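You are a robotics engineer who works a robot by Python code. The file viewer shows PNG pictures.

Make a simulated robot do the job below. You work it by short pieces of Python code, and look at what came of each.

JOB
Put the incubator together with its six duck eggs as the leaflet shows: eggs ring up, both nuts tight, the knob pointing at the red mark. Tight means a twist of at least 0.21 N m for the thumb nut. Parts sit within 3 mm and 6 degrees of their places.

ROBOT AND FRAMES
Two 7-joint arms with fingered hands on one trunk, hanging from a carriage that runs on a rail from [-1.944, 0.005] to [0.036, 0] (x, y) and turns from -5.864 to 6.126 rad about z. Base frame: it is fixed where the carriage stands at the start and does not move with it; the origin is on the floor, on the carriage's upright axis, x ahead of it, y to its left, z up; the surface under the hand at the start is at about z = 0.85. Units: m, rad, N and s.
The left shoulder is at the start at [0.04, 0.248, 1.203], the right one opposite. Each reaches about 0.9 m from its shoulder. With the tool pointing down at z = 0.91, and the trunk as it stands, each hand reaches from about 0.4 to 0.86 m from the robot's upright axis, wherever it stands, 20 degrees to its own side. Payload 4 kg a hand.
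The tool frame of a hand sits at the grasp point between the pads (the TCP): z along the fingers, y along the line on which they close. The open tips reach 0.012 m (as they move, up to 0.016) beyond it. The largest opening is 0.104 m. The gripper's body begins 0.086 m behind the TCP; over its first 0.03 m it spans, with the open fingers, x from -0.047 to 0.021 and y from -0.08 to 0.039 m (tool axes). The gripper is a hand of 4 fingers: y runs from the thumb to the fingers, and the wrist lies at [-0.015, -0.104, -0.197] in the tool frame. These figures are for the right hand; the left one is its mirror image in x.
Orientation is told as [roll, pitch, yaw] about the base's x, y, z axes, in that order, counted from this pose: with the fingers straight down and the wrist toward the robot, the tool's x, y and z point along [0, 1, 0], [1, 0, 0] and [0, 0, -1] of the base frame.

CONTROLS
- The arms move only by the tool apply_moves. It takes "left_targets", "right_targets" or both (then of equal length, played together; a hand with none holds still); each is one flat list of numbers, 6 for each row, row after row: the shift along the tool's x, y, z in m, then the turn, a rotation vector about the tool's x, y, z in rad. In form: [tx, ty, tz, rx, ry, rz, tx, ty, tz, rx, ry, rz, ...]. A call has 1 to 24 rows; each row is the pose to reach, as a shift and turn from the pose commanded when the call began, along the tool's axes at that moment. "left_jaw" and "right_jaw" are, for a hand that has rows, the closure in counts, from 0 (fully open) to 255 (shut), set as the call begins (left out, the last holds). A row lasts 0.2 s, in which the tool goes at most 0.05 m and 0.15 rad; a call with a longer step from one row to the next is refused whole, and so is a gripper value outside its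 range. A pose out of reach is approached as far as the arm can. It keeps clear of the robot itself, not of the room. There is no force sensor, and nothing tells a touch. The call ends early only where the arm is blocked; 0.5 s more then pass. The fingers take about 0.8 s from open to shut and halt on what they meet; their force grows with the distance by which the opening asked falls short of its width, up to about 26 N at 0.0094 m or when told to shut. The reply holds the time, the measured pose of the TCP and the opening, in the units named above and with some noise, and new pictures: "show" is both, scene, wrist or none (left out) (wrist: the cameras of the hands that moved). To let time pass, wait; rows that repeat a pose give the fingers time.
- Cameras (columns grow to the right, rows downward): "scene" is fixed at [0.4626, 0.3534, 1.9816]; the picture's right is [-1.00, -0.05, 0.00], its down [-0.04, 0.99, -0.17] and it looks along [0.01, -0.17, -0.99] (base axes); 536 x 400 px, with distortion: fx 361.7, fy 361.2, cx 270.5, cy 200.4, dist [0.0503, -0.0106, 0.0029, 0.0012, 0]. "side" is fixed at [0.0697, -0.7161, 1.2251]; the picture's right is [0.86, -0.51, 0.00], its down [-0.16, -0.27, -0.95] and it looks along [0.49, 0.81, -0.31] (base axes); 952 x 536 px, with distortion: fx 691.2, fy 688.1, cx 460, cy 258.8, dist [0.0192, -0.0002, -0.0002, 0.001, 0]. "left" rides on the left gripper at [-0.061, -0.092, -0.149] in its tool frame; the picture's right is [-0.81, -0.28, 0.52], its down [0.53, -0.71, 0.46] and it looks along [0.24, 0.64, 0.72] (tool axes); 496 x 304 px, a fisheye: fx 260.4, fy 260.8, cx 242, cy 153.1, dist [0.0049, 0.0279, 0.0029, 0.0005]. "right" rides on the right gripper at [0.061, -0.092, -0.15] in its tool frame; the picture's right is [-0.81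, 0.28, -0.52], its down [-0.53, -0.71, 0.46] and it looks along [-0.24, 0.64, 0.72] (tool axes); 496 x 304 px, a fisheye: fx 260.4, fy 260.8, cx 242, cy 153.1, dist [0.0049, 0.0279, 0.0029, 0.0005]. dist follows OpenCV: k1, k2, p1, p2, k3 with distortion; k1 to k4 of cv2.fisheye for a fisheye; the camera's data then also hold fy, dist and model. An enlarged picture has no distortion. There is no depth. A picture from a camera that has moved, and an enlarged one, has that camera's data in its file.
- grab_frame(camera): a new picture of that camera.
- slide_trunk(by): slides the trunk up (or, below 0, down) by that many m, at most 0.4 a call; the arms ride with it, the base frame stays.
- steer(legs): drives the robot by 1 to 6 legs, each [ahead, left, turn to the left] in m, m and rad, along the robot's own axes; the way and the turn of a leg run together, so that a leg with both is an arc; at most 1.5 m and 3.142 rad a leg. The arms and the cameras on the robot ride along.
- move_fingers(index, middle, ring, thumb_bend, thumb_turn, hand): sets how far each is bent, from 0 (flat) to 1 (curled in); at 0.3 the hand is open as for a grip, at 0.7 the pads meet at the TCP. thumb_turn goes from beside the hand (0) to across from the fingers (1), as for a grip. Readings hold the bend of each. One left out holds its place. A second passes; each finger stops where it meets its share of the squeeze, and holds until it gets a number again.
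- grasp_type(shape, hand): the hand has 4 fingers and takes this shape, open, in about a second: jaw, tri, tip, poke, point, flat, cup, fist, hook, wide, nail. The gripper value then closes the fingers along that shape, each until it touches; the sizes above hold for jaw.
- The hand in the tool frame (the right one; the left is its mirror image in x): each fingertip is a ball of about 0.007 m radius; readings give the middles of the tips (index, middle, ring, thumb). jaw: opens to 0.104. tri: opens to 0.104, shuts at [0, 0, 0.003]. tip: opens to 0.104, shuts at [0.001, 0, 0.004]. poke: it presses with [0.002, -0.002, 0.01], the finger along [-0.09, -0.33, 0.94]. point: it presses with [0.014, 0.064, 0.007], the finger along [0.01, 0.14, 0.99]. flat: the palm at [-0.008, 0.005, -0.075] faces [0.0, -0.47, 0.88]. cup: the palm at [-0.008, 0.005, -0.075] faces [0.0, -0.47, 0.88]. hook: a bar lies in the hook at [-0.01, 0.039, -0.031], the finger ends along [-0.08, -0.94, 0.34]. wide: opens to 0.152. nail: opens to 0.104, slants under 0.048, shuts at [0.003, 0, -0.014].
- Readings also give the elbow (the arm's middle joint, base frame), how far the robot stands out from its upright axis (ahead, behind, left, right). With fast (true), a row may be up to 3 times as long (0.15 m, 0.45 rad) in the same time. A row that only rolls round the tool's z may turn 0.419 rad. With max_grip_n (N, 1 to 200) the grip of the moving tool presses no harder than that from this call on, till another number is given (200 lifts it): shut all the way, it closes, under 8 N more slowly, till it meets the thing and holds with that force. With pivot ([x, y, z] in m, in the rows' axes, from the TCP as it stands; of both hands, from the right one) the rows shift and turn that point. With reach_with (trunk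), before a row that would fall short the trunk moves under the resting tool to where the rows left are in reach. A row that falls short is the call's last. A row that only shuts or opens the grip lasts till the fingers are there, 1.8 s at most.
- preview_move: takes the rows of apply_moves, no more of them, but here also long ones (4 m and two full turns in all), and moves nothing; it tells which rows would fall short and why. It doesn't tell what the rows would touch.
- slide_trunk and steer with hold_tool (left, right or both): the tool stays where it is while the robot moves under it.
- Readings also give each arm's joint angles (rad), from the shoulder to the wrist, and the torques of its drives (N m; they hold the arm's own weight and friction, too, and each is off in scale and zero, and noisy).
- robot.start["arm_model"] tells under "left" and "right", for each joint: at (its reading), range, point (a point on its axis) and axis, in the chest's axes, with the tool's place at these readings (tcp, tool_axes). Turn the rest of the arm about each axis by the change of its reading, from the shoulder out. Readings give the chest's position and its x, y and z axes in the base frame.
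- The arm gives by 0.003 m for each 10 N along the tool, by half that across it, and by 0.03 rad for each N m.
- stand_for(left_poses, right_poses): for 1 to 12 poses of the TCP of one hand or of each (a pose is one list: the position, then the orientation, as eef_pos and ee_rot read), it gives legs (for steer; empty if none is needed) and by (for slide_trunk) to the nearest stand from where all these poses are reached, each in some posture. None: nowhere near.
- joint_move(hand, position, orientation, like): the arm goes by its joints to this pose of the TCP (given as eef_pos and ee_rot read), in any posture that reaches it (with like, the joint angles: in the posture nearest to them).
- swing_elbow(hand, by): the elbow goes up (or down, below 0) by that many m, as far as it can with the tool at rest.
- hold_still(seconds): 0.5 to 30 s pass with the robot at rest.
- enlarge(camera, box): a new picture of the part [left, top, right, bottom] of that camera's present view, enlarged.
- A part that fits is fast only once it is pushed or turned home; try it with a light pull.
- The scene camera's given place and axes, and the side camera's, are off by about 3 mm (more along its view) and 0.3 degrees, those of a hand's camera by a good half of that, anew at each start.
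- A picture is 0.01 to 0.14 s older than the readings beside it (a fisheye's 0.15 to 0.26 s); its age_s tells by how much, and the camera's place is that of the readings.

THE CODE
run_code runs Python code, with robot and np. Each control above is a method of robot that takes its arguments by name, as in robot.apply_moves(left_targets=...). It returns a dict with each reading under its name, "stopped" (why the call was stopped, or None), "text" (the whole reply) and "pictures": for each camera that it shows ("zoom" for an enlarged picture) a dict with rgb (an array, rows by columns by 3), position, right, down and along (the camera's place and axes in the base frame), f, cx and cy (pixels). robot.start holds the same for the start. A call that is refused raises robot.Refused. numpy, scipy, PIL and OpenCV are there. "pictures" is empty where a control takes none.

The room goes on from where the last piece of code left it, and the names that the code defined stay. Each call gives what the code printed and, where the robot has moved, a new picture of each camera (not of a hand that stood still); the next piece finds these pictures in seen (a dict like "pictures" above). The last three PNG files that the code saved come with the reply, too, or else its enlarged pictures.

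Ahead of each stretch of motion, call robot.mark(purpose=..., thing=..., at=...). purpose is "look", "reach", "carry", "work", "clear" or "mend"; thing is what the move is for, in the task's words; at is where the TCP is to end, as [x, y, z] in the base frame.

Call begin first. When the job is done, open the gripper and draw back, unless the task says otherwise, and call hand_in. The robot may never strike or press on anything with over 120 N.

Request:
begin()

```text
The code runs in /workdir/runs/start0.
time: 0.0
left_eef_pos: [0.4248, 0.4732, 1.1342]
left_ee_rot: [0.001, -0.002, 0.0]
left_width: 0.1038
left_shape: jaw
left_bend: [0.3, 0.3, 0.3, 0.3, 0.97]
left_fingertips: [[-0.0059, 0.0576, 0.0035], [0.0113, 0.0592, 0.0043], [0.0282, 0.0604, 0.0], [0.0001, -0.0592, 0.0022]]
left_joint angles: [-0.188, 1.26, 0.771, 2.096, 1.349, -1.6, 0.298]
left_joint torques: [5.1, 12.82, 6.66, 0.17, -0.18, 0.74, -0.02]
left_elbow: [0.0458, 0.5645, 1.1235]
right_eef_pos: [0.635, -0.0525, 1.1902]
right_ee_rot: [0.001, -0.001, -0.001]
right_width: 0.1034
right_shape: jaw
right_bend: [0.3, 0.3, 0.3, 0.3, 0.97]
right_fingertips: [[0.0055, 0.0576, 0.003], [-0.0103, 0.0595, 0.0033], [-0.0281, 0.0591, -0.0006], [-0.0003, -0.0585, 0.0012]]
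right_joint angles: [1.806, 0.396, -1.395, 1.415, -1.944, 1.522, -2.147]
right_joint torques: [20.69, 0.38, 4.21, -1.75, -0.31, -0.31, 0.39]
right_elbow: [0.3422, -0.3466, 1.284]
trunk travel left (down, up): [-0.325, 0.438]
robot x, y, heading: [0.0008, 0.0013, -0.002]
stands out: [0.71, 0.094, 0.634, 0.42]
chest position: [0.0002, -0.0006, 1.2026]
chest axes: [[1.0, 0.0, 0.0], [0.0, 1.0, 0.0], [0.0, 0.0, 1.0]]
at 0 s; pictures: scene, right, left, side
```

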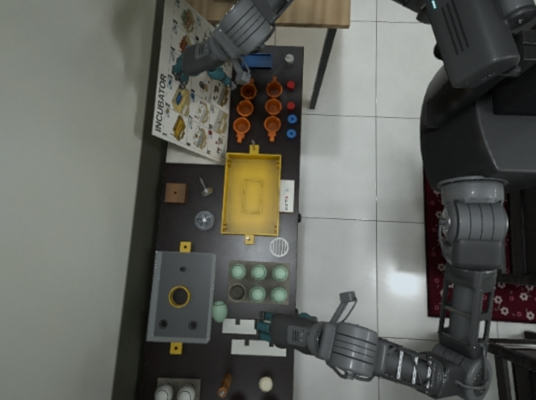

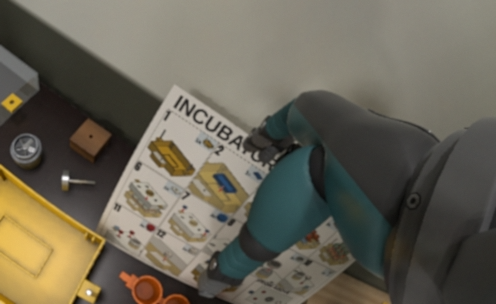

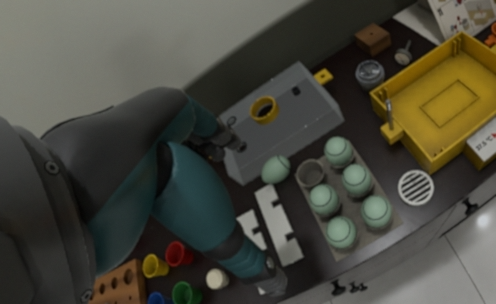

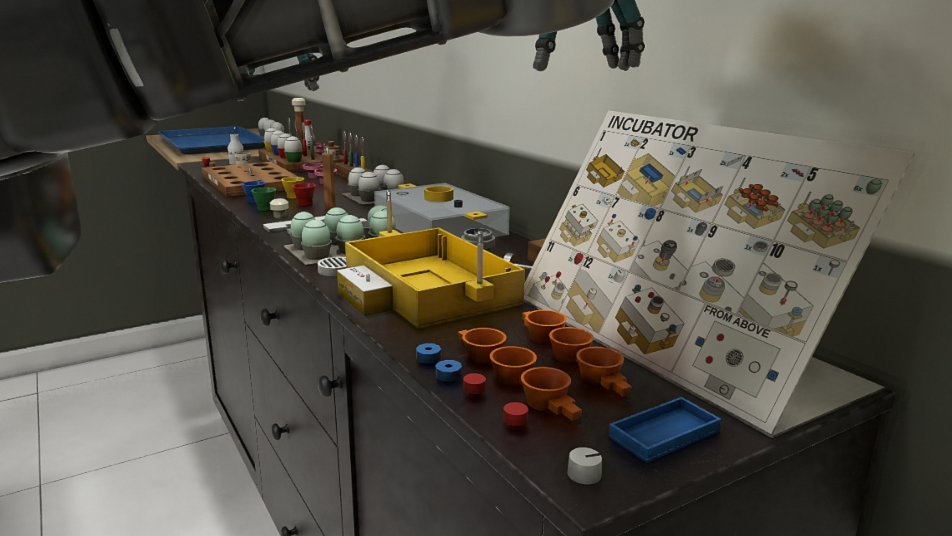

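```python
from PIL import Image
import cv2
def zoom(cam,box,name=None):
    r=robot.enlarge(camera=cam,box=list(box))
    p=r['pictures']['zoom']
    if name: Image.fromarray(p['rgb']).save(name)
    return p
p=zoom('side',[520,100,920,440],'a.png'); print(p['rgb'].shape,{k:v for k,v in p.items() if k!='rgb'})
p=zoom('side',[550,120,760,250],'b.png')
p=zoom('side',[710,140,900,270],'c.png')
print(robot.start.keys()); print(robot.start['arm_model'])
```

```text
(537, 952, 3) {'position': array([ 0.0697, -0.7161,  1.2251]), 'right': array([ 0.8575, -0.5144,  0.    ]), 'down': array([-0.1619, -0.2699, -0.9492]), 'along': array([ 0.4883,  0.814 , -0.3147]), 'f': 1087.8, 'cx': 171.1, 'cy': 250.6, 'age_s': 0.079}
dict_keys(['stopped', 'text', 'time', 'left_eef_pos', 'left_ee_rot', 'left_width', 'left_shape', 'left_bend', 'left_fingertips', 'left_joint angles', 'left_joint torques', 'left_elbow', 'right_eef_pos', 'right_ee_rot', 'right_width', 'right_shape', 'right_bend', 'right_fingertips', 'right_joint angles', 'right_joint torques', 'right_elbow', 'trunk travel left (down, up)', 'robot x, y, heading', 'stands out', 'chest position', 'chest axes', 'pictures', 'arm_model'])
{'left': {'at': [-0.18902, 1.26065, 0.77178, 2.09701, 1.34914, -1.59977, 0.29793], 'range': [[-1.15192, 2.96706], [-0.40143, 2.56563], [-2.56563, 2.56563], [0.03491, 2.51327], [-2.86234, 2.86234], [-2.00713, 2.00713], [-3.00197, 3.00197]], 'point': [[0.04, 0.1765, 0.0], [0.04, 0.2483, 0.0], [0.0344, 0.341, -0.0292], [0.0469, 0.5638, -0.0813], [0.142, 0.5593, -0.014], [0.3202, 0.489, 0.1289], [0.3533, 0.489, 0.085]], 'axis': [[0.0, -1.0, 0.0], [0.9822, 0.0, -0.188], [0.0574, -0.9523, 0.2998], [0.5567, -0.2188, -0.8014], [-0.7454, 0.2942, -0.5982], [-0.2353, -0.9557, -0.1768], [-0.6018, 0.0004, 0.7986]], 'slides':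 [False, False, False, False, False, False, False], 'tcp': [0.4246, 0.474, -0.0683], 'tool_axes': [[0.0009, 1.0, 0.0001], [1.0, -0.0009, 0.0], [0.0, 0.0001, -1.0]]}, 'right': {'at': [1.80624, 0.39584, -1.39522, 1.41511, -1.94447, 1.52245, -2.14658], 'range': [[-1.15192, 2.96706], [-0.40143, 2.56563], [-2.56563, 2.56563], [0.03491, 2.51327], [-2.86234, 2.86234], [-2.00713, 2.00713], [-3.00197, 3.00197]], 'point': [[0.04, -0.1765, 0.0], [0.04, -0.2483, 0.0], [0.1273, -0.2858, 0.021], [0.3412, -0.3454, 0.0778], [0.4191, -0.2672, 0.1156], [0.5299, -0.067, 0.1846], [0.563, -0.067, 0.1406]], 'axis': [[0.0, -1.0, 0.0], [0.2332, 0.0, -0.9724], [0.8973, -0.3855, 0.2152], [-0.2951, -0.1611, 0.9418], [0.4636, 0.8377, 0.2886], [-0.6701, 0.5446, -0.5043], [0.6014, 0.0001, -0.7989]], 'slides': [False, False, False, False, False, False, False], 'tcp': [0.6342, -0.052, -0.0127], 'tool_axes': [[0.0, 1.0, 0.0002], [1.0, 0.0, -0.0005], [-0.0005, 0.0002, -1.0]]}}
at 0 s; pictures: a.png, b.png, c.png
```

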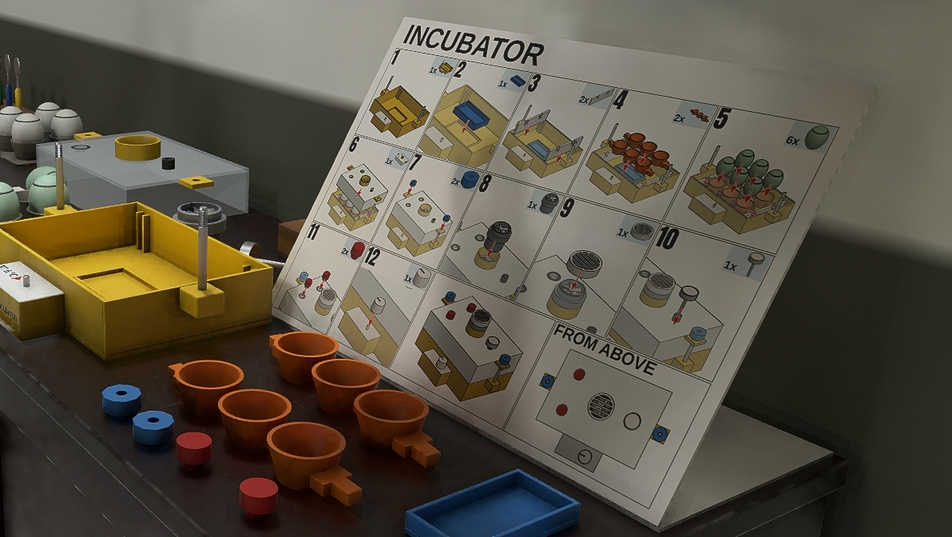

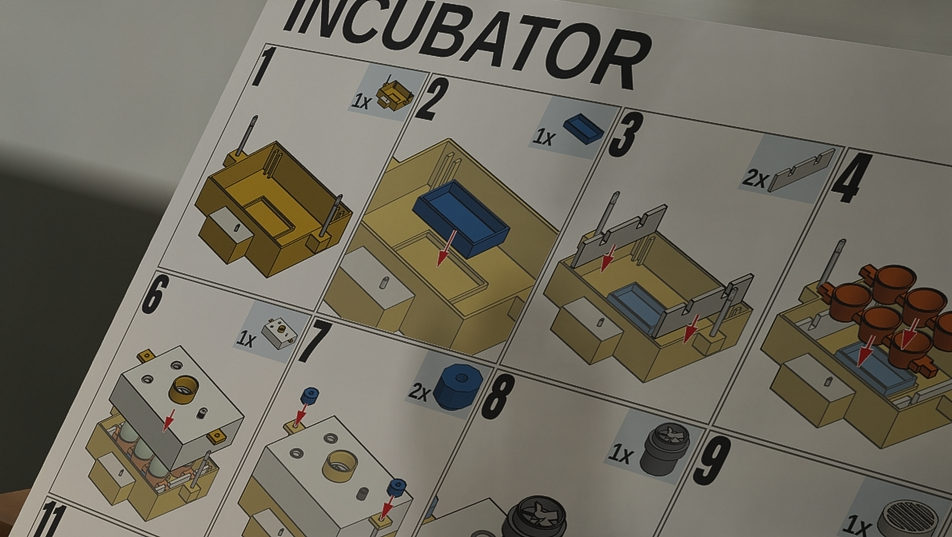

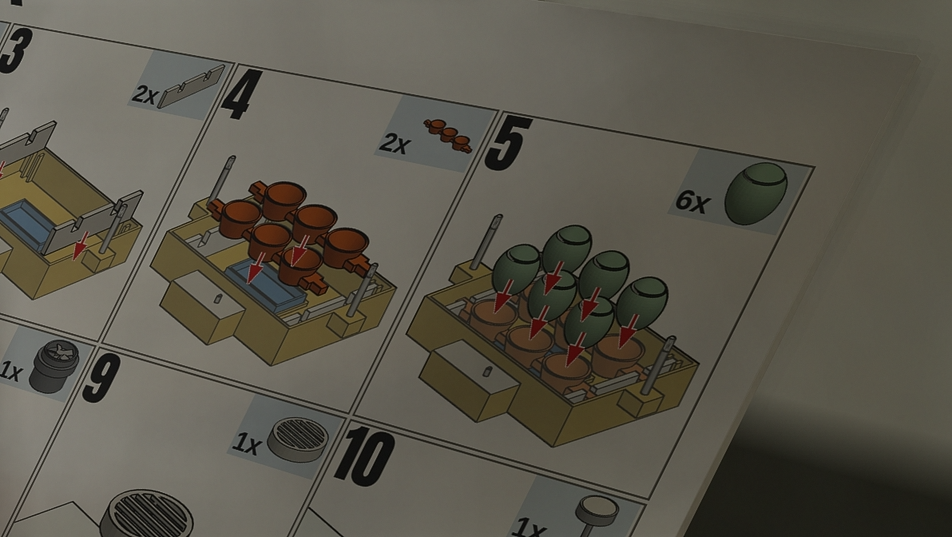

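```python
def bright(a,g=1.6):
    return np.clip(255*(a/255.0*g)**0.85,0,255).astype(np.uint8)
def zs(cam,box,name,g=1.4):
    p=zoom(cam,box); Image.fromarray(bright(p['rgb'],g)).save(name); return p
zs('side',[540,185,700,275],'a.png')
zs('side',[640,225,800,315],'b.png')
zs('side',[520,245,680,345],'c.png')
```

```text
at 0 s; pictures: a.png, b.png, c.png
```

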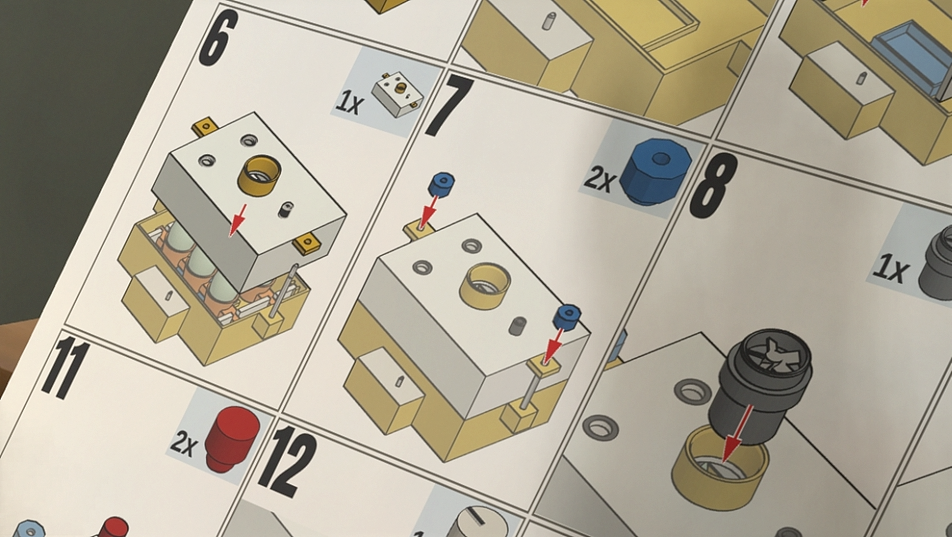

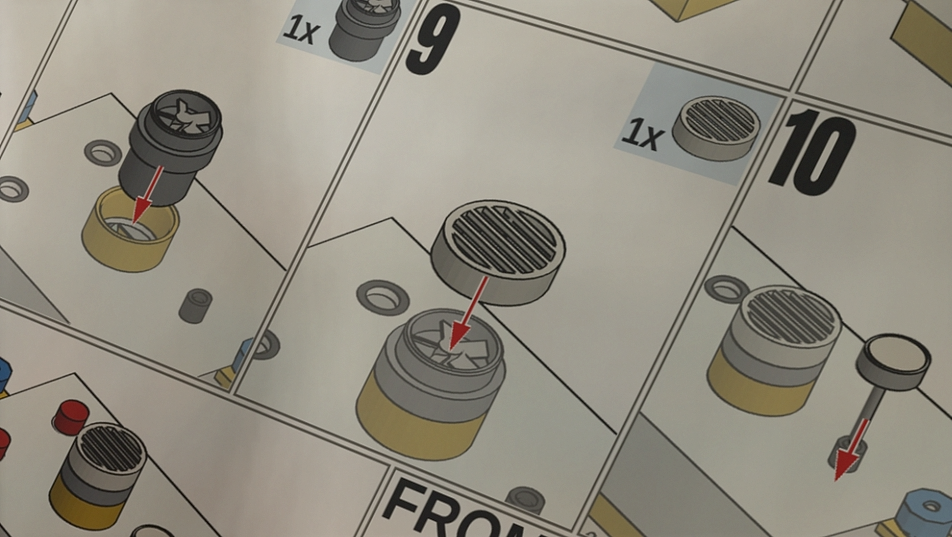

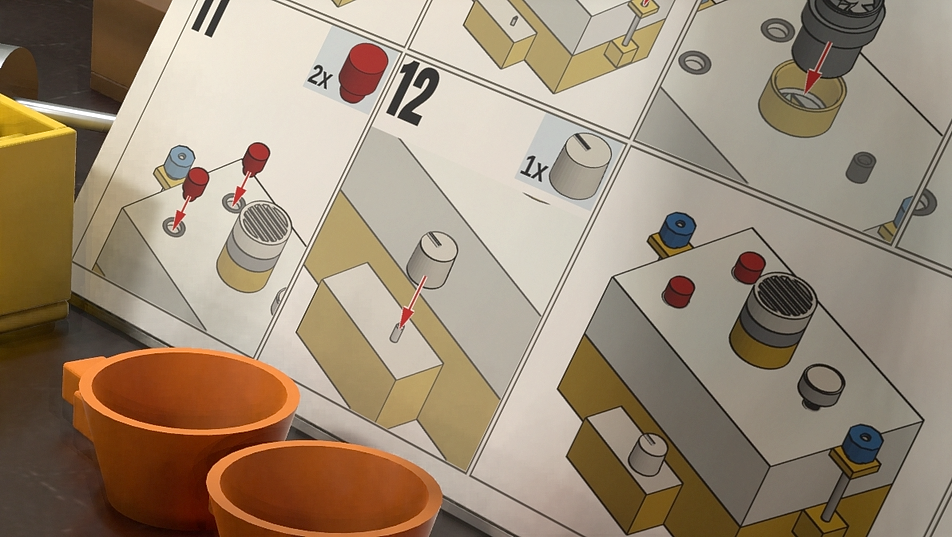

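```python
zs('side',[610,275,770,365],'a.png',1.8)
zs('side',[660,310,830,420],'b.png',1.8)
zs('side',[720,235,880,345],'c.png',1.8)
```

```text
at 0 s; pictures: a.png, b.png, c.png
```

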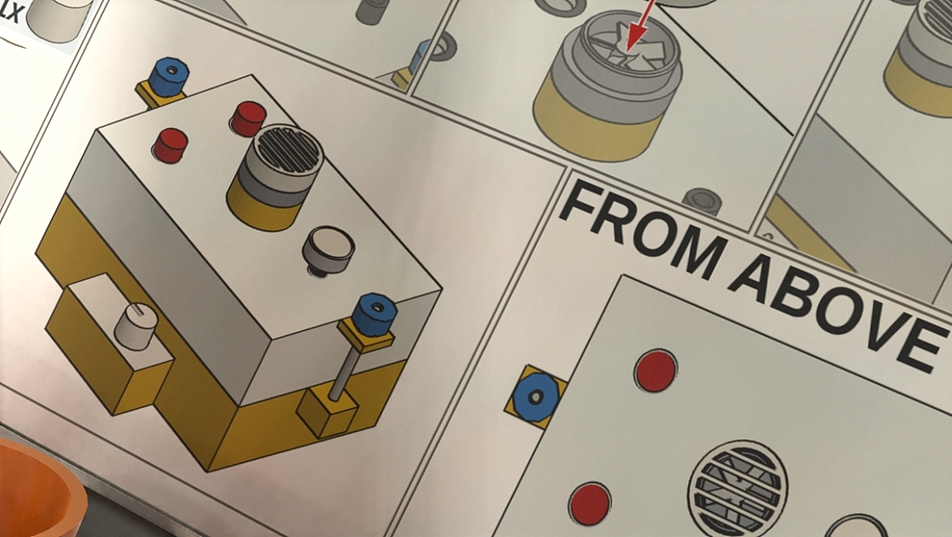

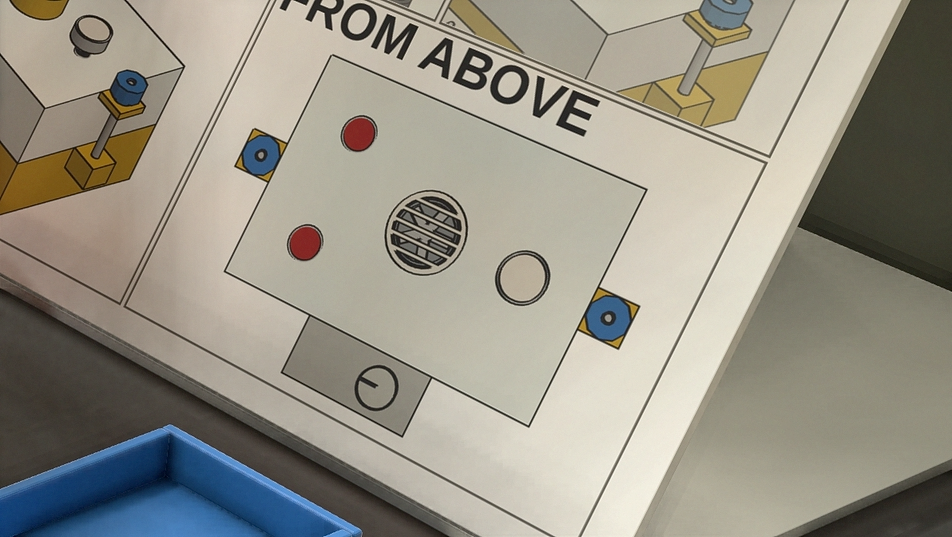

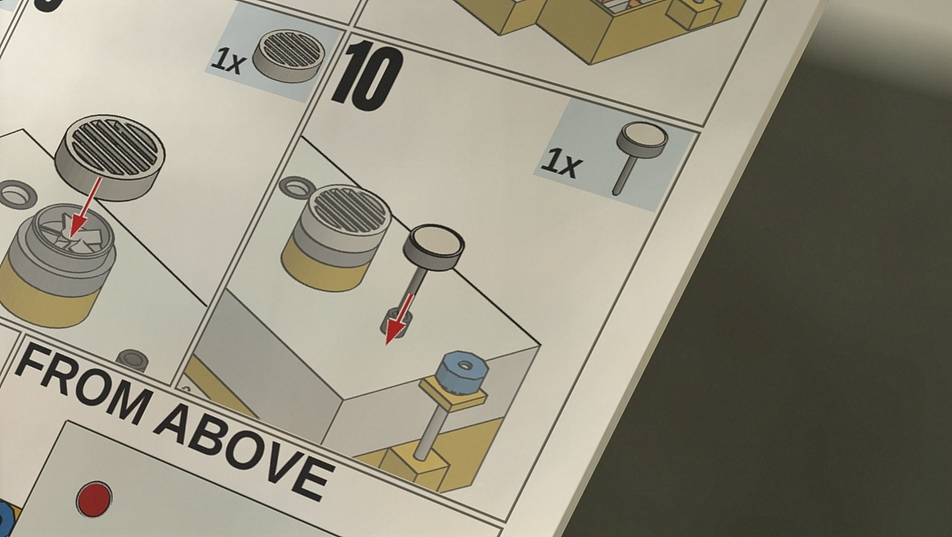

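```python
zs('scene',[210,40,330,150],'a.png',1.6)
zs('scene',[190,135,320,265],'b.png',1.6)
zs('scene',[135,230,310,365],'c.png',1.6)
```

```text
at 0 s; pictures: a.png, b.png, c.png
```

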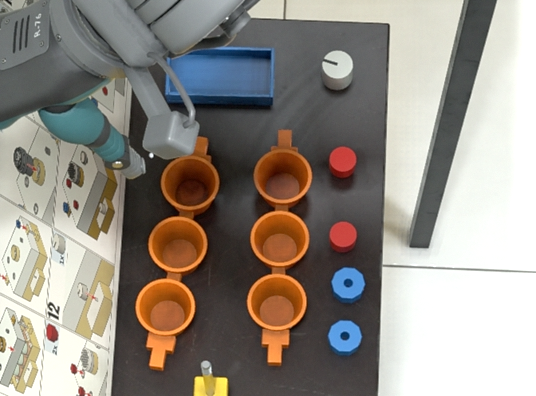

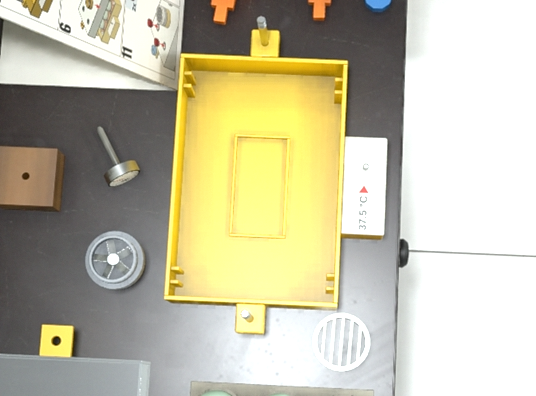

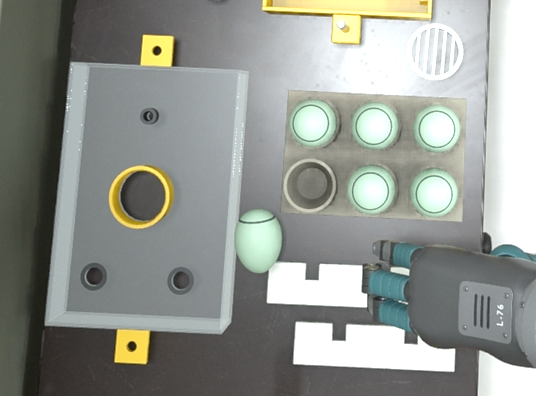

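```python
zs('side',[320,180,560,335],'a.png',1.6)
zs('side',[400,295,740,495],'b.png',1.6)
zs('side',[255,165,435,285],'c.png',1.6)
```

```text
at 0 s; pictures: a.png, b.png, c.png
```

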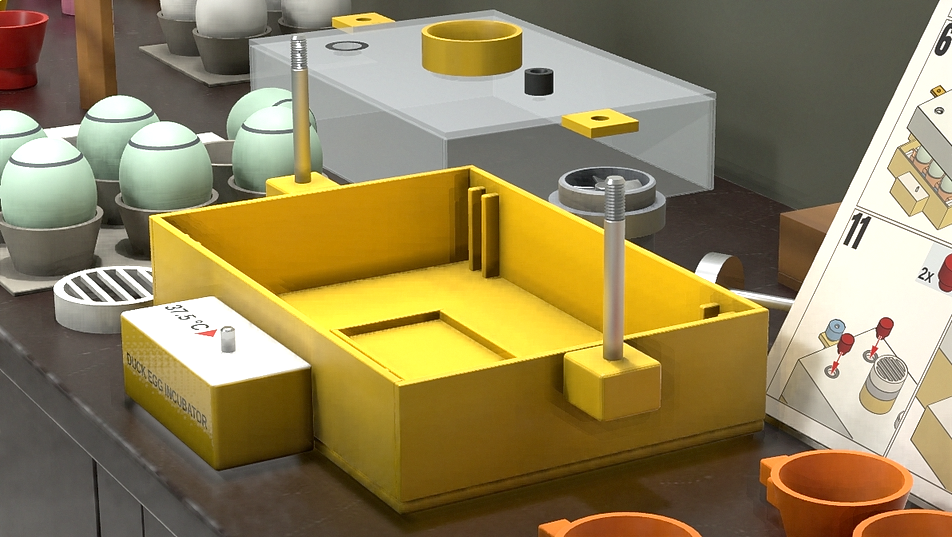

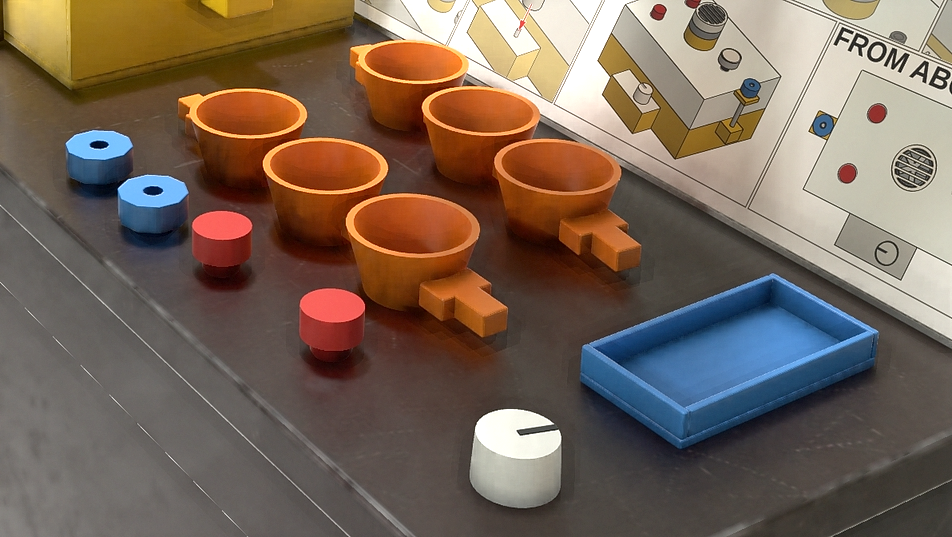

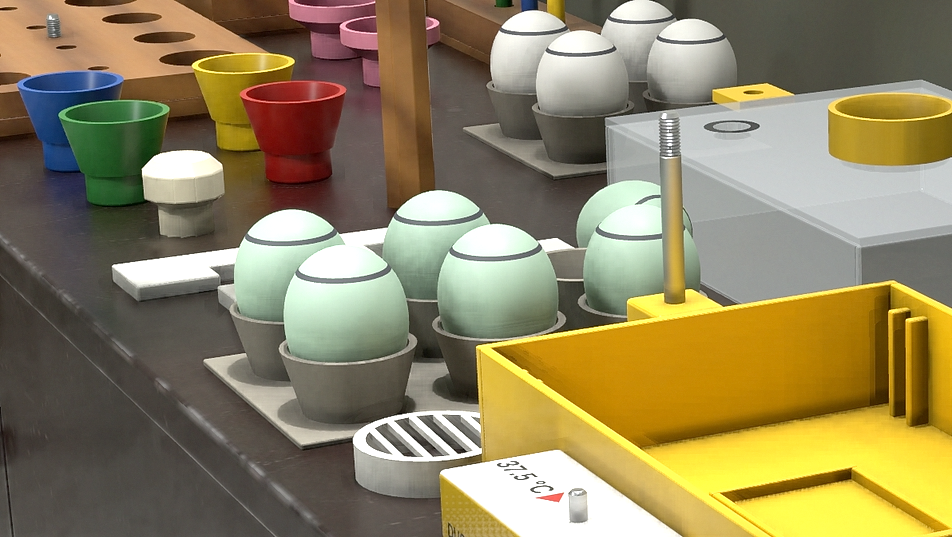

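```python
import time,os,pickle
print(os.getcwd())
from scipy.spatial.transform import Rotation as Rot, Slerp
from scipy.optimize import least_squares
np.set_printoptions(precision=4,suppress=True,linewidth=160)
def camR(p): return np.array([p['right'],p['down'],p['along']],float).T
def ray(p,u,v):
    d=camR(p)@np.array([(u-p['cx'])/p['f'],(v-p['cy'])/p['f'],1.0]); return np.array(p['position'],float),d/np.linalg.norm(d)
def onz(p,u,v,z):
    o,d=ray(p,u,v); return o+d*(z-o[2])/d[2]
def proj(p,X):
    X=np.asarray(X,float); c=(X-np.array(p['position']))@camR(p)
    return np.stack([p['cx']+p['f']*c[...,0]/c[...,2],p['cy']+p['f']*c[...,1]/c[...,2]],-1)
def tri(*rs):
    A=np.zeros((3,3));b=np.zeros(3)
    for o,d in rs:
        M=np.eye(3)-np.outer(d,d);A+=M;b+=M@o
    X=np.linalg.solve(A,b)
    return X,[float(np.linalg.norm(np.cross(X-o,d))) for o,d in rs]
for k,v in robot.start['pictures'].items(): print(k,{a:b for a,b in v.items() if a!='rgb'})
# mosaic of the scene camera at 6x, in one virtual pinhole picture
def mosaic(cam,x0,y0,x1,y1,bw,bh,scale,rep=1):
    ps=[]
    for y in np.arange(y0,y1,bh-6):
        for x in np.arange(x0,x1,bw-6):
            p=zoom(cam,[int(x),int(y),int(x+bw),int(y+bh)]); ps.append(p)
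    return ps
t=time.time(); p=zoom('scene',[220,150,309,216]); print(time.time()-t,p['rgb'].shape,{a:b for a,b in p.items() if a!='rgb'})
Image.fromarray(p['rgb']).save('a.png')
t=time.time(); p=zoom('scene',[270,185,300,207]); print(time.time()-t,p['rgb'].shape,{a:b for a,b in p.items() if a!='rgb'})
Image.fromarray(p['rgb']).save('b.png')
t=time.time(); p=zoom('side',[340,255,400,289]); print(time.time()-t,p['rgb'].shape,{a:b for a,b in p.items() if a!='rgb'})
Image.fromarray(p['rgb']).save('c.png')
```

```text
/workdir/runs/start0
scene {'position': array([0.4626, 0.3534, 1.9816]), 'right': array([-0.999 , -0.0454,  0.    ]), 'down': array([-0.0447,  0.9852, -0.1653]), 'along': array([ 0.0075, -0.1651, -0.9863]), 'f': 361.7, 'cx': 270.5, 'cy': 200.4, 'fy': 361.2, 'dist': array([ 0.0503, -0.0106,  0.0029,  0.0012,  0.    ]), 'model': 'radial', 'age_s': 0.098}
right {'position': array([0.5427, 0.0107, 1.3404]), 'right': array([ 0.275 , -0.8109,  0.5166]), 'down': array([-0.7136, -0.5322, -0.4556]), 'along': array([ 0.6444, -0.2433, -0.725 ]), 'f': 260.4, 'cx': 242.0, 'cy': 153.1, 'fy': 260.8, 'dist': array([0.0049, 0.0279, 0.0029, 0.0005]), 'model': 'fisheye', 'age_s': 0.244}
left {'position': array([0.3315, 0.4133, 1.2843]), 'right': array([-0.2753, -0.8106, -0.5168]), 'down': array([-0.713 ,  0.5329, -0.4557]), 'along': array([ 0.6448,  0.243 , -0.7246]), 'f': 260.4, 'cx': 242.0, 'cy': 153.1, 'fy': 260.8, 'dist': array([0.0049, 0.0279, 0.0029, 0.0005]), 'model': 'fisheye', 'age_s': 0.237}
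side {'position': array([ 0.0697, -0.7161,  1.2251]), 'right': array([ 0.8575, -0.5144,  0.    ]), 'down': array([-0.1619, -0.2699, -0.9492]), 'along': array([ 0.4883,  0.814 , -0.3147]), 'f': 691.2, 'cx': 460.0, 'cy': 258.8, 'fy': 688.1, 'dist': array([ 0.0192, -0.0002, -0.0002,  0.001 ,  0.    ]), 'model': 'radial', 'age_s': 0.079}
0.8466107845306396 (396, 536, 3) {'position': array([0.4626, 0.3534, 1.9816]), 'right': array([-0.999 , -0.0454,  0.    ]), 'down': array([-0.0447,  0.9852, -0.1653]), 'along': array([ 0.0075, -0.1651, -0.9863]), 'f': 2162.8, 'cx': 303.9, 'cy': 302.0, 'age_s': 0.098}
0.5921061038970947 (396, 536, 3) {'position': array([0.4626, 0.3534, 1.9816]), 'right': array([-0.999 , -0.0454,  0.    ]), 'down': array([-0.0447,  0.9852, -0.1653]), 'along': array([ 0.0075, -0.1651, -0.9863]), 'f': 5721.1, 'cx': 38.8, 'cy': 267.3, 'age_s': 0.098}
1.2662763595581055 (537, 952, 3) {'position': array([ 0.0697, -0.7161,  1.2251]), 'right': array([ 0.8575, -0.5144,  0.    ]), 'down': array([-0.1619, -0.2699, -0.9492]), 'along': array([ 0.4883,  0.814 , -0.3147]), 'f': 10611.2, 'cx': 1857.9, 'cy': 65.1, 'age_s': 0.079}
at 0 s; pictures: a.png, b.png, c.png
```

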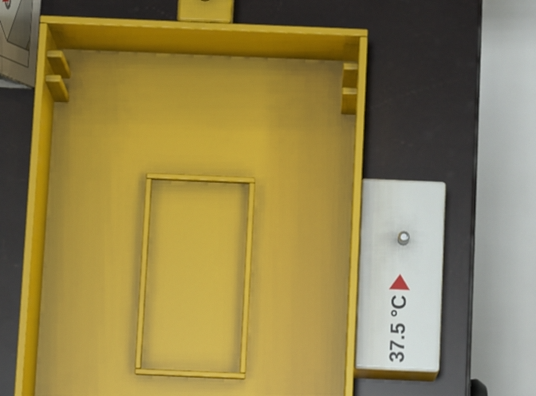

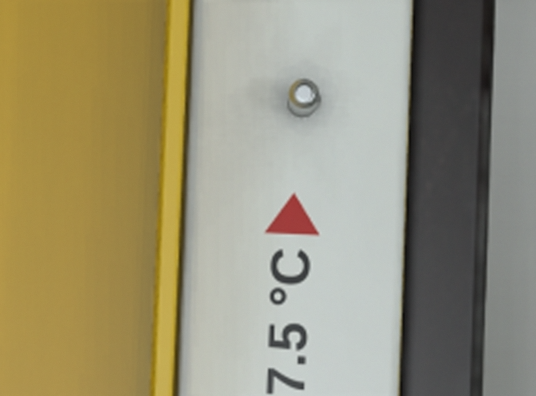

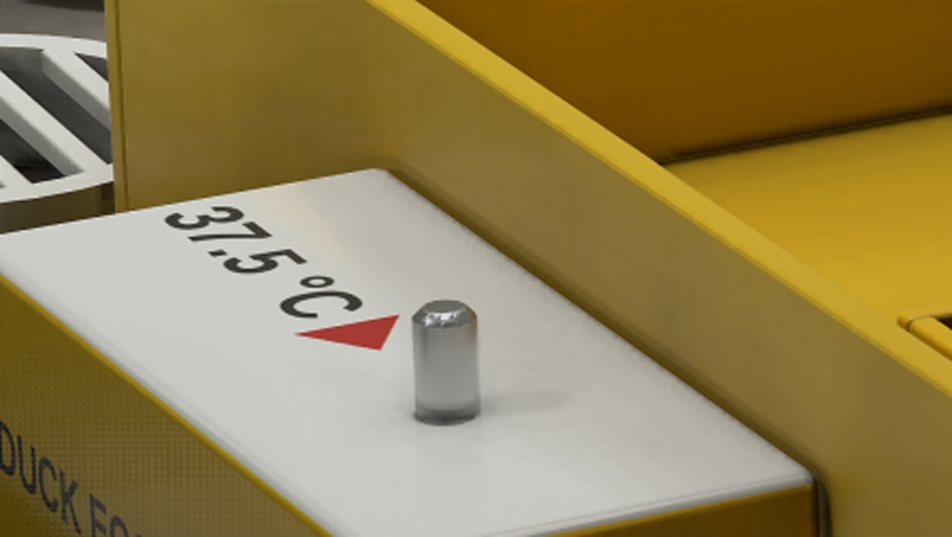

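```python
SZ={'scene':(536,400),'side':(952,536),'left':(496,304),'right':(496,304)}
def mosaic(cam,box,k=6):
    W,H=SZ[cam]; bw,bh=W/k,H/k
    x0,y0,x1,y1=box
    nx=max(1,int(np.ceil((x1-x0-8)/(bw-8)))); ny=max(1,int(np.ceil((y1-y0-8)/(bh-8))))
    xs=np.linspace(x0,max(x0,x1-bw),nx); ys=np.linspace(y0,max(y0,y1-bh),ny)
    ps=[zoom(cam,[int(x),int(y),int(x+bw),int(y+bh)]) for y in ys for x in xs]
    f=float(np.median([p['f'] for p in ps]))
    lo=np.min([[-p['cx']/p['f'],-p['cy']/p['f']] for p in ps],0); hi=np.max([[(p['rgb'].shape[1]-p['cx'])/p['f'],(p['rgb'].shape[0]-p['cy'])/p['f']] for p in ps],0)
    w,h=((hi-lo)*f).astype(int); cx,cy=-lo*f
    acc=np.zeros((h,w,3),np.float32); ws=np.zeros((h,w),np.float32)
    for p in ps:
        s=f/p['f']; M=np.array([[s,0,cx-s*p['cx']],[0,s,cy-s*p['cy']]])
        hh,ww=p['rgb'].shape[:2]
        wt=np.minimum.outer(np.minimum(np.arange(hh),hh-1-np.arange(hh)),np.minimum(np.arange(ww),ww-1-np.arange(ww))).astype(np.float32)
        wt=np.clip(wt-2,0,20)
        im=cv2.warpAffine(p['rgb'].astype(np.float32),M,(w,h),flags=cv2.INTER_CUBIC); wi=cv2.warpAffine(wt,M,(w,h))
        acc+=im*wi[...,None]; ws+=wi
    q={k_:ps[0][k_] for k_ in ('position','right','down','along')}
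    q.update(rgb=np.clip(acc/np.maximum(ws,1e-6)[...,None],0,255).astype(np.uint8),f=f,cx=cx,cy=cy,cam=cam)
    return q
S0=mosaic('scene',[135,35,315,370]); print(S0['rgb'].shape)
D0=mosaic('side',[255,165,740,495]); print(D0['rgb'].shape)
Image.fromarray(bright(S0['rgb'],1.2)).save('a.png')
L0=zoom('left',[350,0,496,215]); print({a:b for a,b in L0.items() if a!='rgb'},L0['rgb'].shape)
R0=zoom('right',[0,150,150,304]); print({a:b for a,b in R0.items() if a!='rgb'},R0['rgb'].shape)
Image.fromarray(bright(L0['rgb'],1.2)).save('b.png');Image.fromarray(bright(R0['rgb'],1.2)).save('c.png')
```

```text
(1983, 1078, 3)
(1987, 2913, 3)
{'position': array([0.3315, 0.4133, 1.2843]), 'right': array([-0.2753, -0.8106, -0.5168]), 'down': array([-0.713 ,  0.5329, -0.4557]), 'along': array([ 0.6448,  0.243 , -0.7246]), 'f': 375.3, 'cx': -139.5, 'cy': 365.6, 'age_s': 0.237} (496, 496, 3)
{'position': array([0.5427, 0.0107, 1.3404]), 'right': array([ 0.275 , -0.8109,  0.5166]), 'down': array([-0.7136, -0.5322, -0.4556]), 'along': array([ 0.6444, -0.2433, -0.725 ]), 'f': 447.7, 'cx': 660.8, 'cy': 45.7, 'age_s': 0.244} (496, 496, 3)
at 0 s; pictures: a.png, b.png, c.png
```

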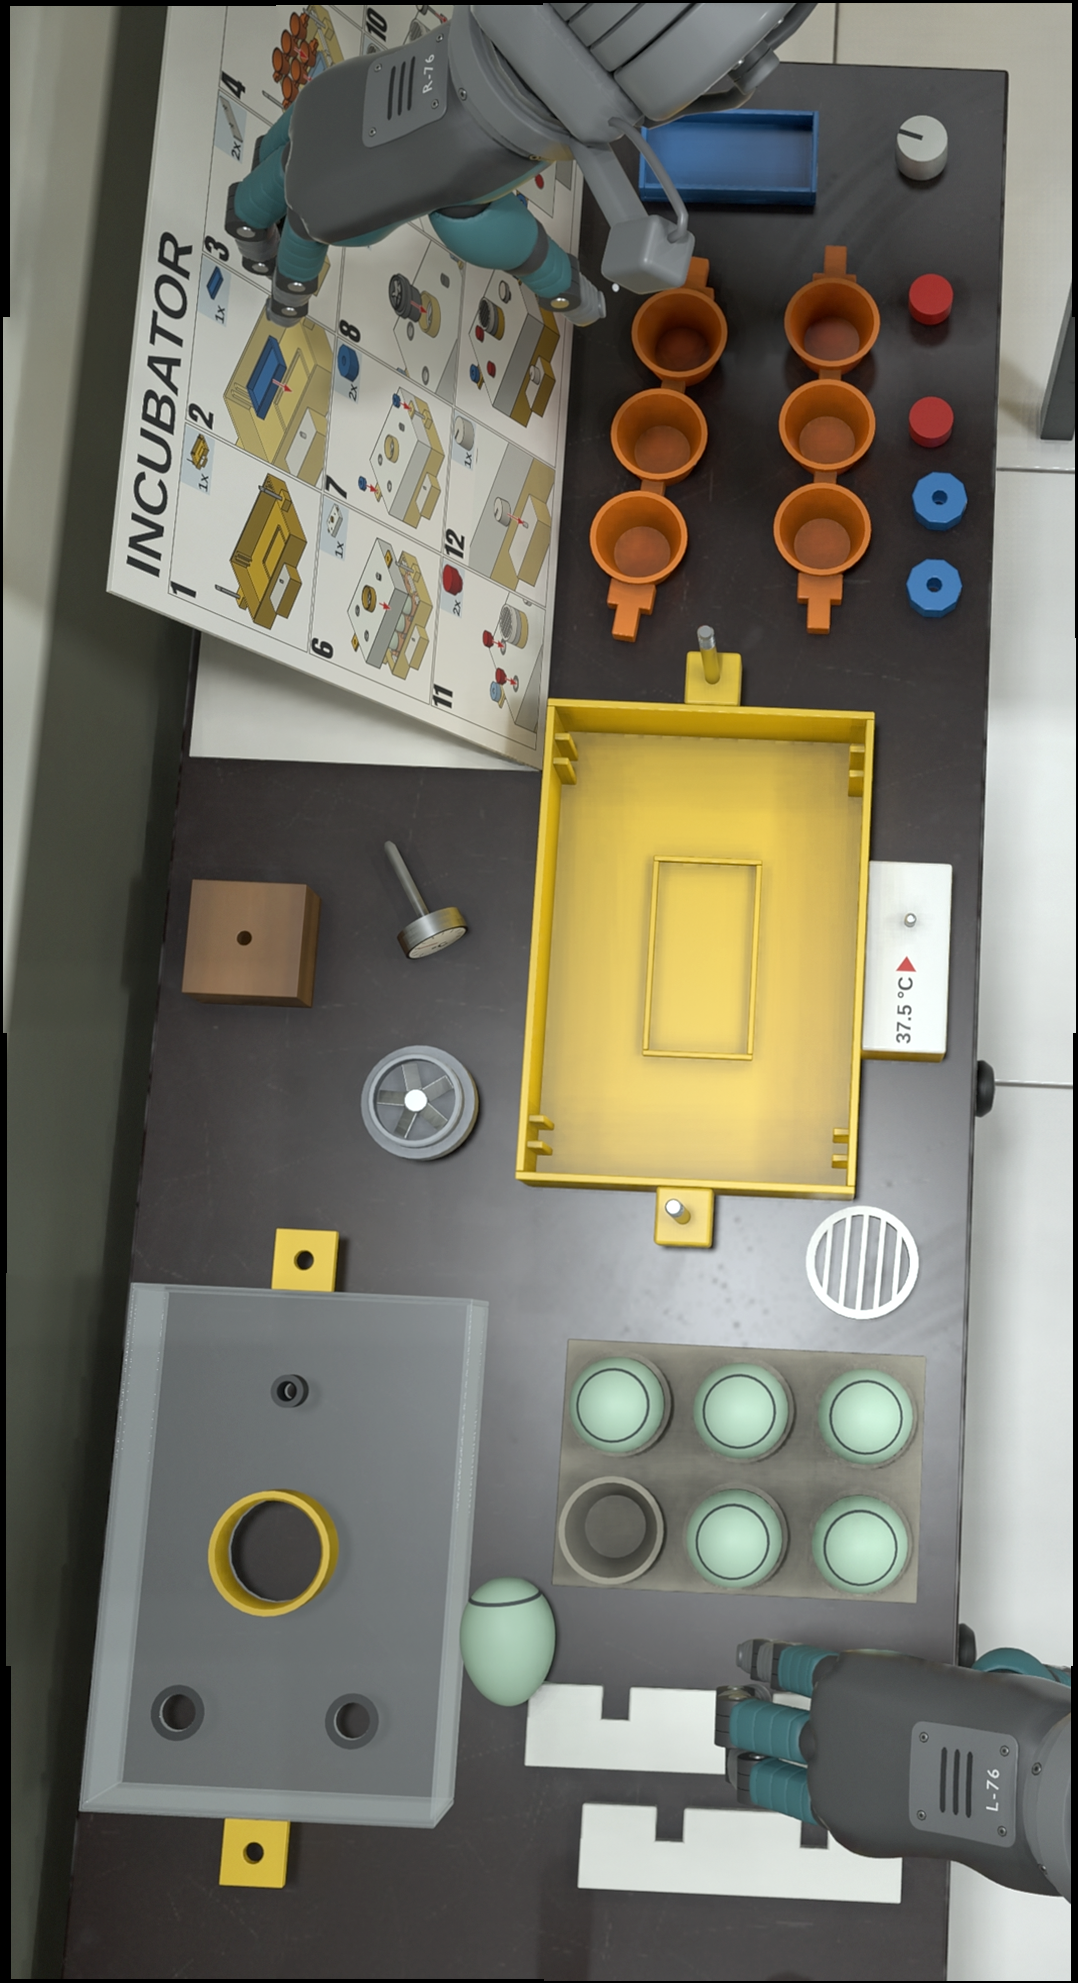

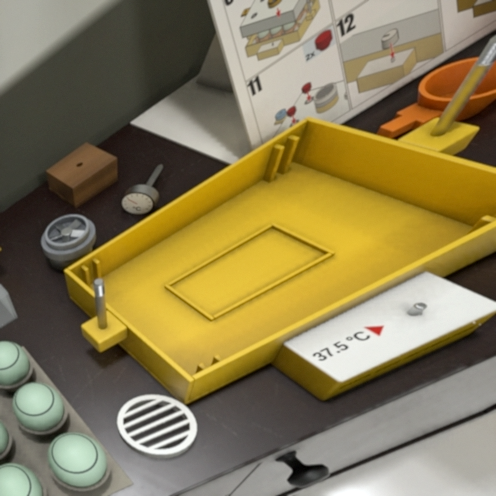

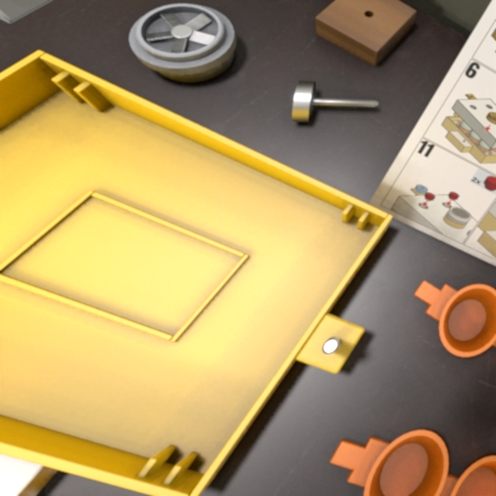

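```python
from PIL import ImageDraw, ImageFont
try: FONT=ImageFont.load_default(size=13)
except: FONT=ImageFont.load_default()
def crop(p,box,scale,name=None,g=1.3,step=50,marks=(),lines=()):
    x0,y0,x1,y1=box
    M=np.array([[scale,0,-x0*scale],[0,scale,-y0*scale]],float)
    im=cv2.warpAffine(p['rgb'],M,(int((x1-x0)*scale),int((y1-y0)*scale)),flags=cv2.INTER_CUBIC)
    im=bright(im,g)
    for L in lines:
        q=(proj(p,L)-[x0,y0])*scale
        cv2.polylines(im,[np.round(q*16).astype(np.int32)],False,(255,0,255),1,cv2.LINE_AA,4)
    I=Image.fromarray(im); d=ImageDraw.Draw(I)
    if step:
        for x in range(int(np.ceil(x0/step))*step,int(x1),step):
            d.line([((x-x0)*scale,0),((x-x0)*scale,8)],fill=(0,255,255)); d.text(((x-x0)*scale+2,8),str(x),fill=(0,255,255),font=FONT)
        for y in range(int(np.ceil(y0/step))*step,int(y1),step):
            d.line([(0,(y-y0)*scale),(8,(y-y0)*scale)],fill=(0,255,255)); d.text((9,(y-y0)*scale-6),str(y),fill=(0,255,255),font=FONT)
    for m in marks:
        u,v=(np.array(m if len(m)==2 else proj(p,m))-[x0,y0])*scale
        for a,b in((3,9),(-3,-9)):
            d.line([(u+a,v),(u+b,v)],fill=(255,0,255)); d.line([(u,v+a),(u,v+b)],fill=(255,0,255))
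    if name: I.save(name)
    return I
crop(D0,[350,100,1800,1050],1,'a.png',step=100)
crop(D0,[900,800,2900,1950],0.75,'b.png',step=100)
```

```text
at 0 s; pictures: a.png, b.png
```

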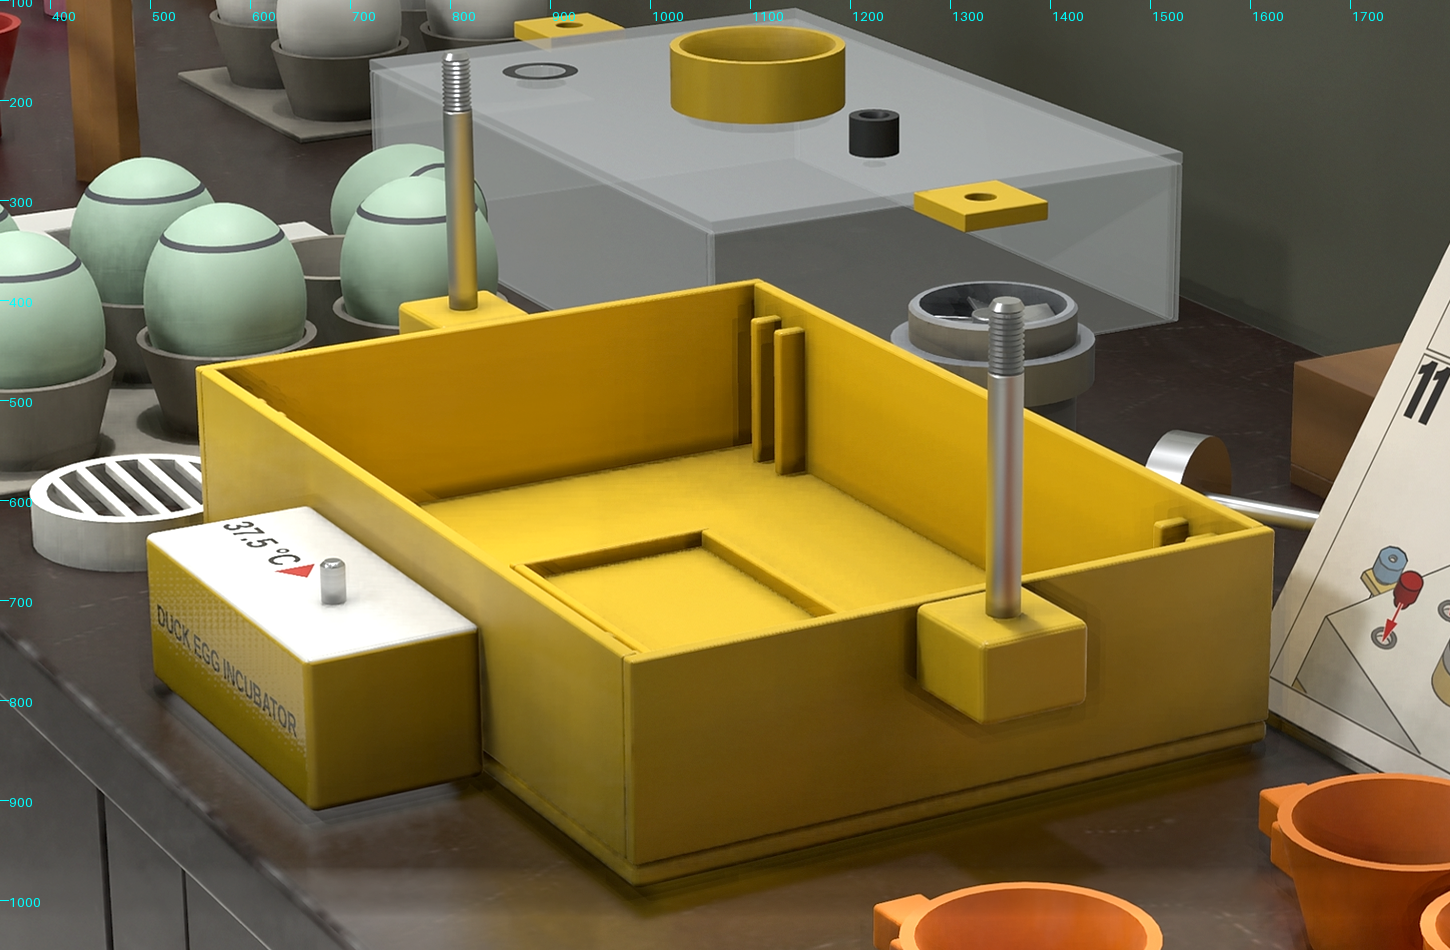

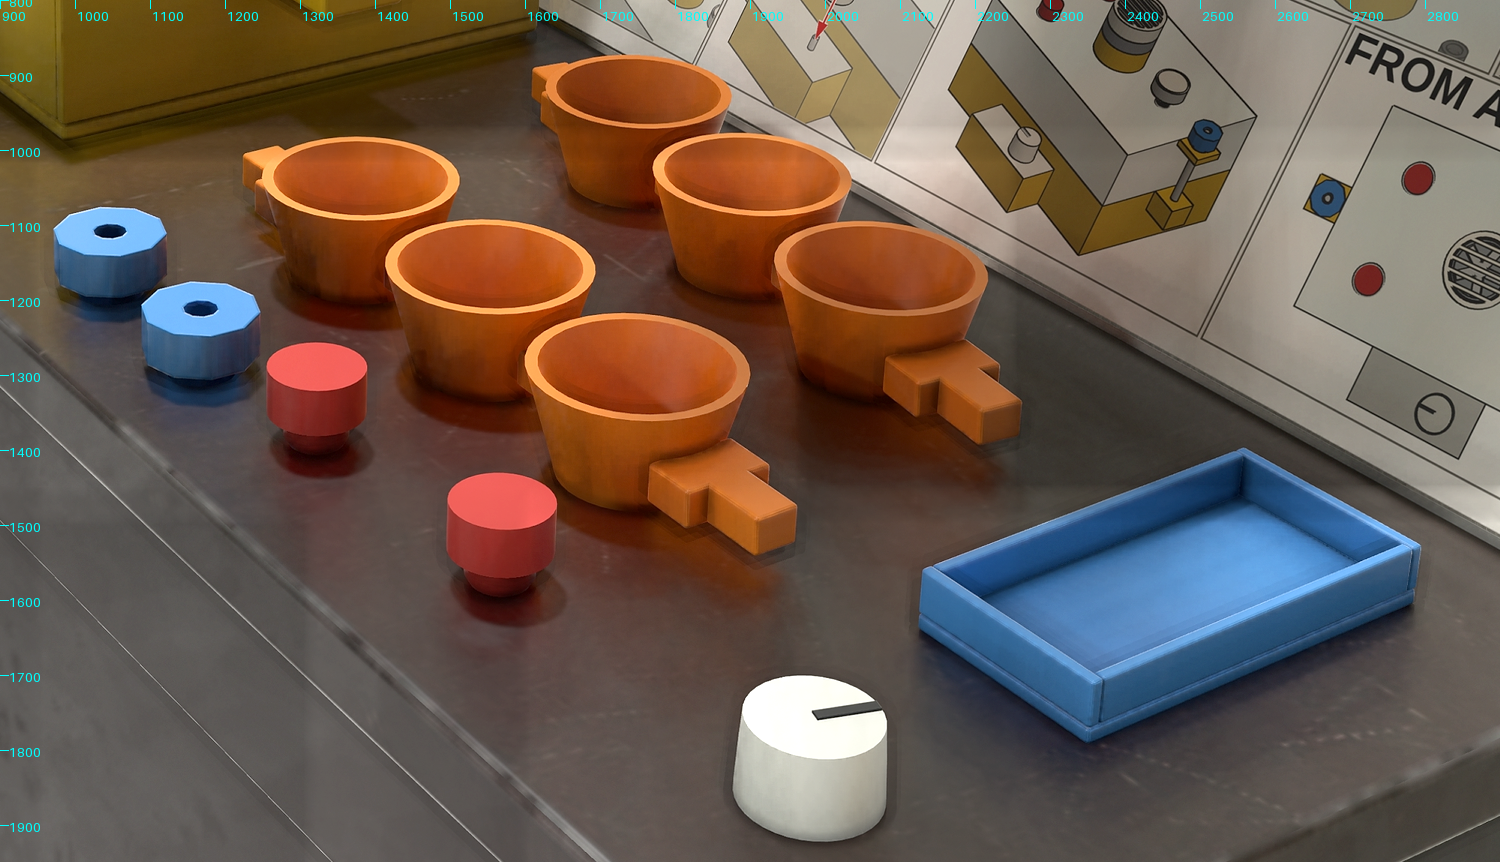

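```python
fa=lambda x,y:(350+x,100+y); fb=lambda x,y:(900+x/.75,800+y/.75)
PICS={'S0':S0,'D0':D0,'L0':L0,'R0':R0}
L0['cam']='left';R0['cam']='right'
OBS={
'A':dict(S0=(874,712),D0=fa(634,660)),
'B':dict(S0=(548,699),D0=fa(1274,529),L0=(308,117),R0=(393,215)),
'C':dict(S0=(516,1178),D0=fa(757,279),L0=(64,271),R0=(40,50)),
'D':dict(S0=(854,1194),D0=fa(196,368),L0=(189,381)),
'studR':dict(S0=(706,633),D0=fa(1006,301),R0=(330,346)),
'studL':dict(S0=(674,1208),D0=fa(455,55),L0=(99,281)),
'shaft':dict(S0=(909,919),D0=fa(333,562),L0=(421,306)),
'earR':dict(S0=(304,1260),D0=fa(981,197)),
'earL':dict(S0=(254,1852),D0=fa(569,25)),
'nut1':dict(S0=(934,585),D0=fb(110,231)),
'nut2':dict(S0=(939,497),D0=fb(200,309)),
'plug1':dict(S0=(931,418),D0=fb(317,367)),
'plug2':dict(S0=(931,295),D0=fb(502,501)),
'knob':dict(S0=(922,140),D0=fb(814,717)),
'tray1':dict(S0=(819,111),D0=fb(1096,679)),
'collar':dict(S0=(271,1553),D0=fa(758,45)),
'grom':dict(S0=(287,1391),D0=fa(874,115)),
'recC':dict(S0=(643,1055),D0=fa(706,530),L0=(165,286),R0=(92,191)),
}
for k,o in OBS.items():
    X,e=tri(*[ray(PICS[n],*uv) for n,uv in o.items()]); print(k,X,np.round(np.array(e)*1000,1))
rs=[robot.grab_frame(camera='right') for i in range(12)]
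print(rs[0].keys())
print(np.array([r['right_eef_pos'] for r in rs if 'right_eef_pos' in r]).std(0) if 'right_eef_pos' in rs[0] else None)
print(rs[0]['text']); print([r['pictures']['right']['position'] for r in rs[:4]])
```

```text
A [0.4481 0.0274 0.9047] [4.1 4.1]
B [0.6171 0.0255 0.906 ] [5.9 3.2 2.9 1.2]
C [0.618  0.2745 0.9057] [6.  3.2 1.9 1.8]
D [0.4485 0.2751 0.9066] [5.4 3.6 2.3]
studR [0.5326 0.0115 0.9757] [4.6 3.7 1.2]
studL [0.5329 0.2897 0.9782] [5.7 3.9 2.7]
shaft [0.4249 0.1328 0.9004] [4.7 3.5 2.6]
earR [0.7201 0.321  0.9045] [5. 5.]
earL [0.7206 0.6001 0.906 ] [5.5 5.5]
nut1 [ 0.4174 -0.0571  0.865 ] [3.6 3.6]
nut2 [ 0.4161 -0.1075  0.8648] [3.2 3.2]
plug1 [ 0.4224 -0.1521  0.8673] [3.5 3.5]
plug2 [ 0.4249 -0.2248  0.8669] [3.5 3.5]
knob [ 0.4331 -0.3197  0.8641] [3.4 3.4]
tray1 [ 0.4921 -0.3367  0.862 ] [3.9 3.9]
collar [0.72   0.4603 0.9251] [5.7 5.7]
grom [0.7202 0.3847 0.917 ] [5.1 5.1]
recC [0.5615 0.2033 0.862 ] [6.3 3.6 2.5 1.1]
dict_keys(['stopped', 'text', 'taken', 'pictures'])
None
taken
[array([0.5427, 0.0107, 1.3404]), array([0.5427, 0.0107, 1.3404]), array([0.5427, 0.0107, 1.3404]), array([0.5427, 0.0107, 1.3404])]
at 0 s; pictures: none, as the robot has not moved
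```

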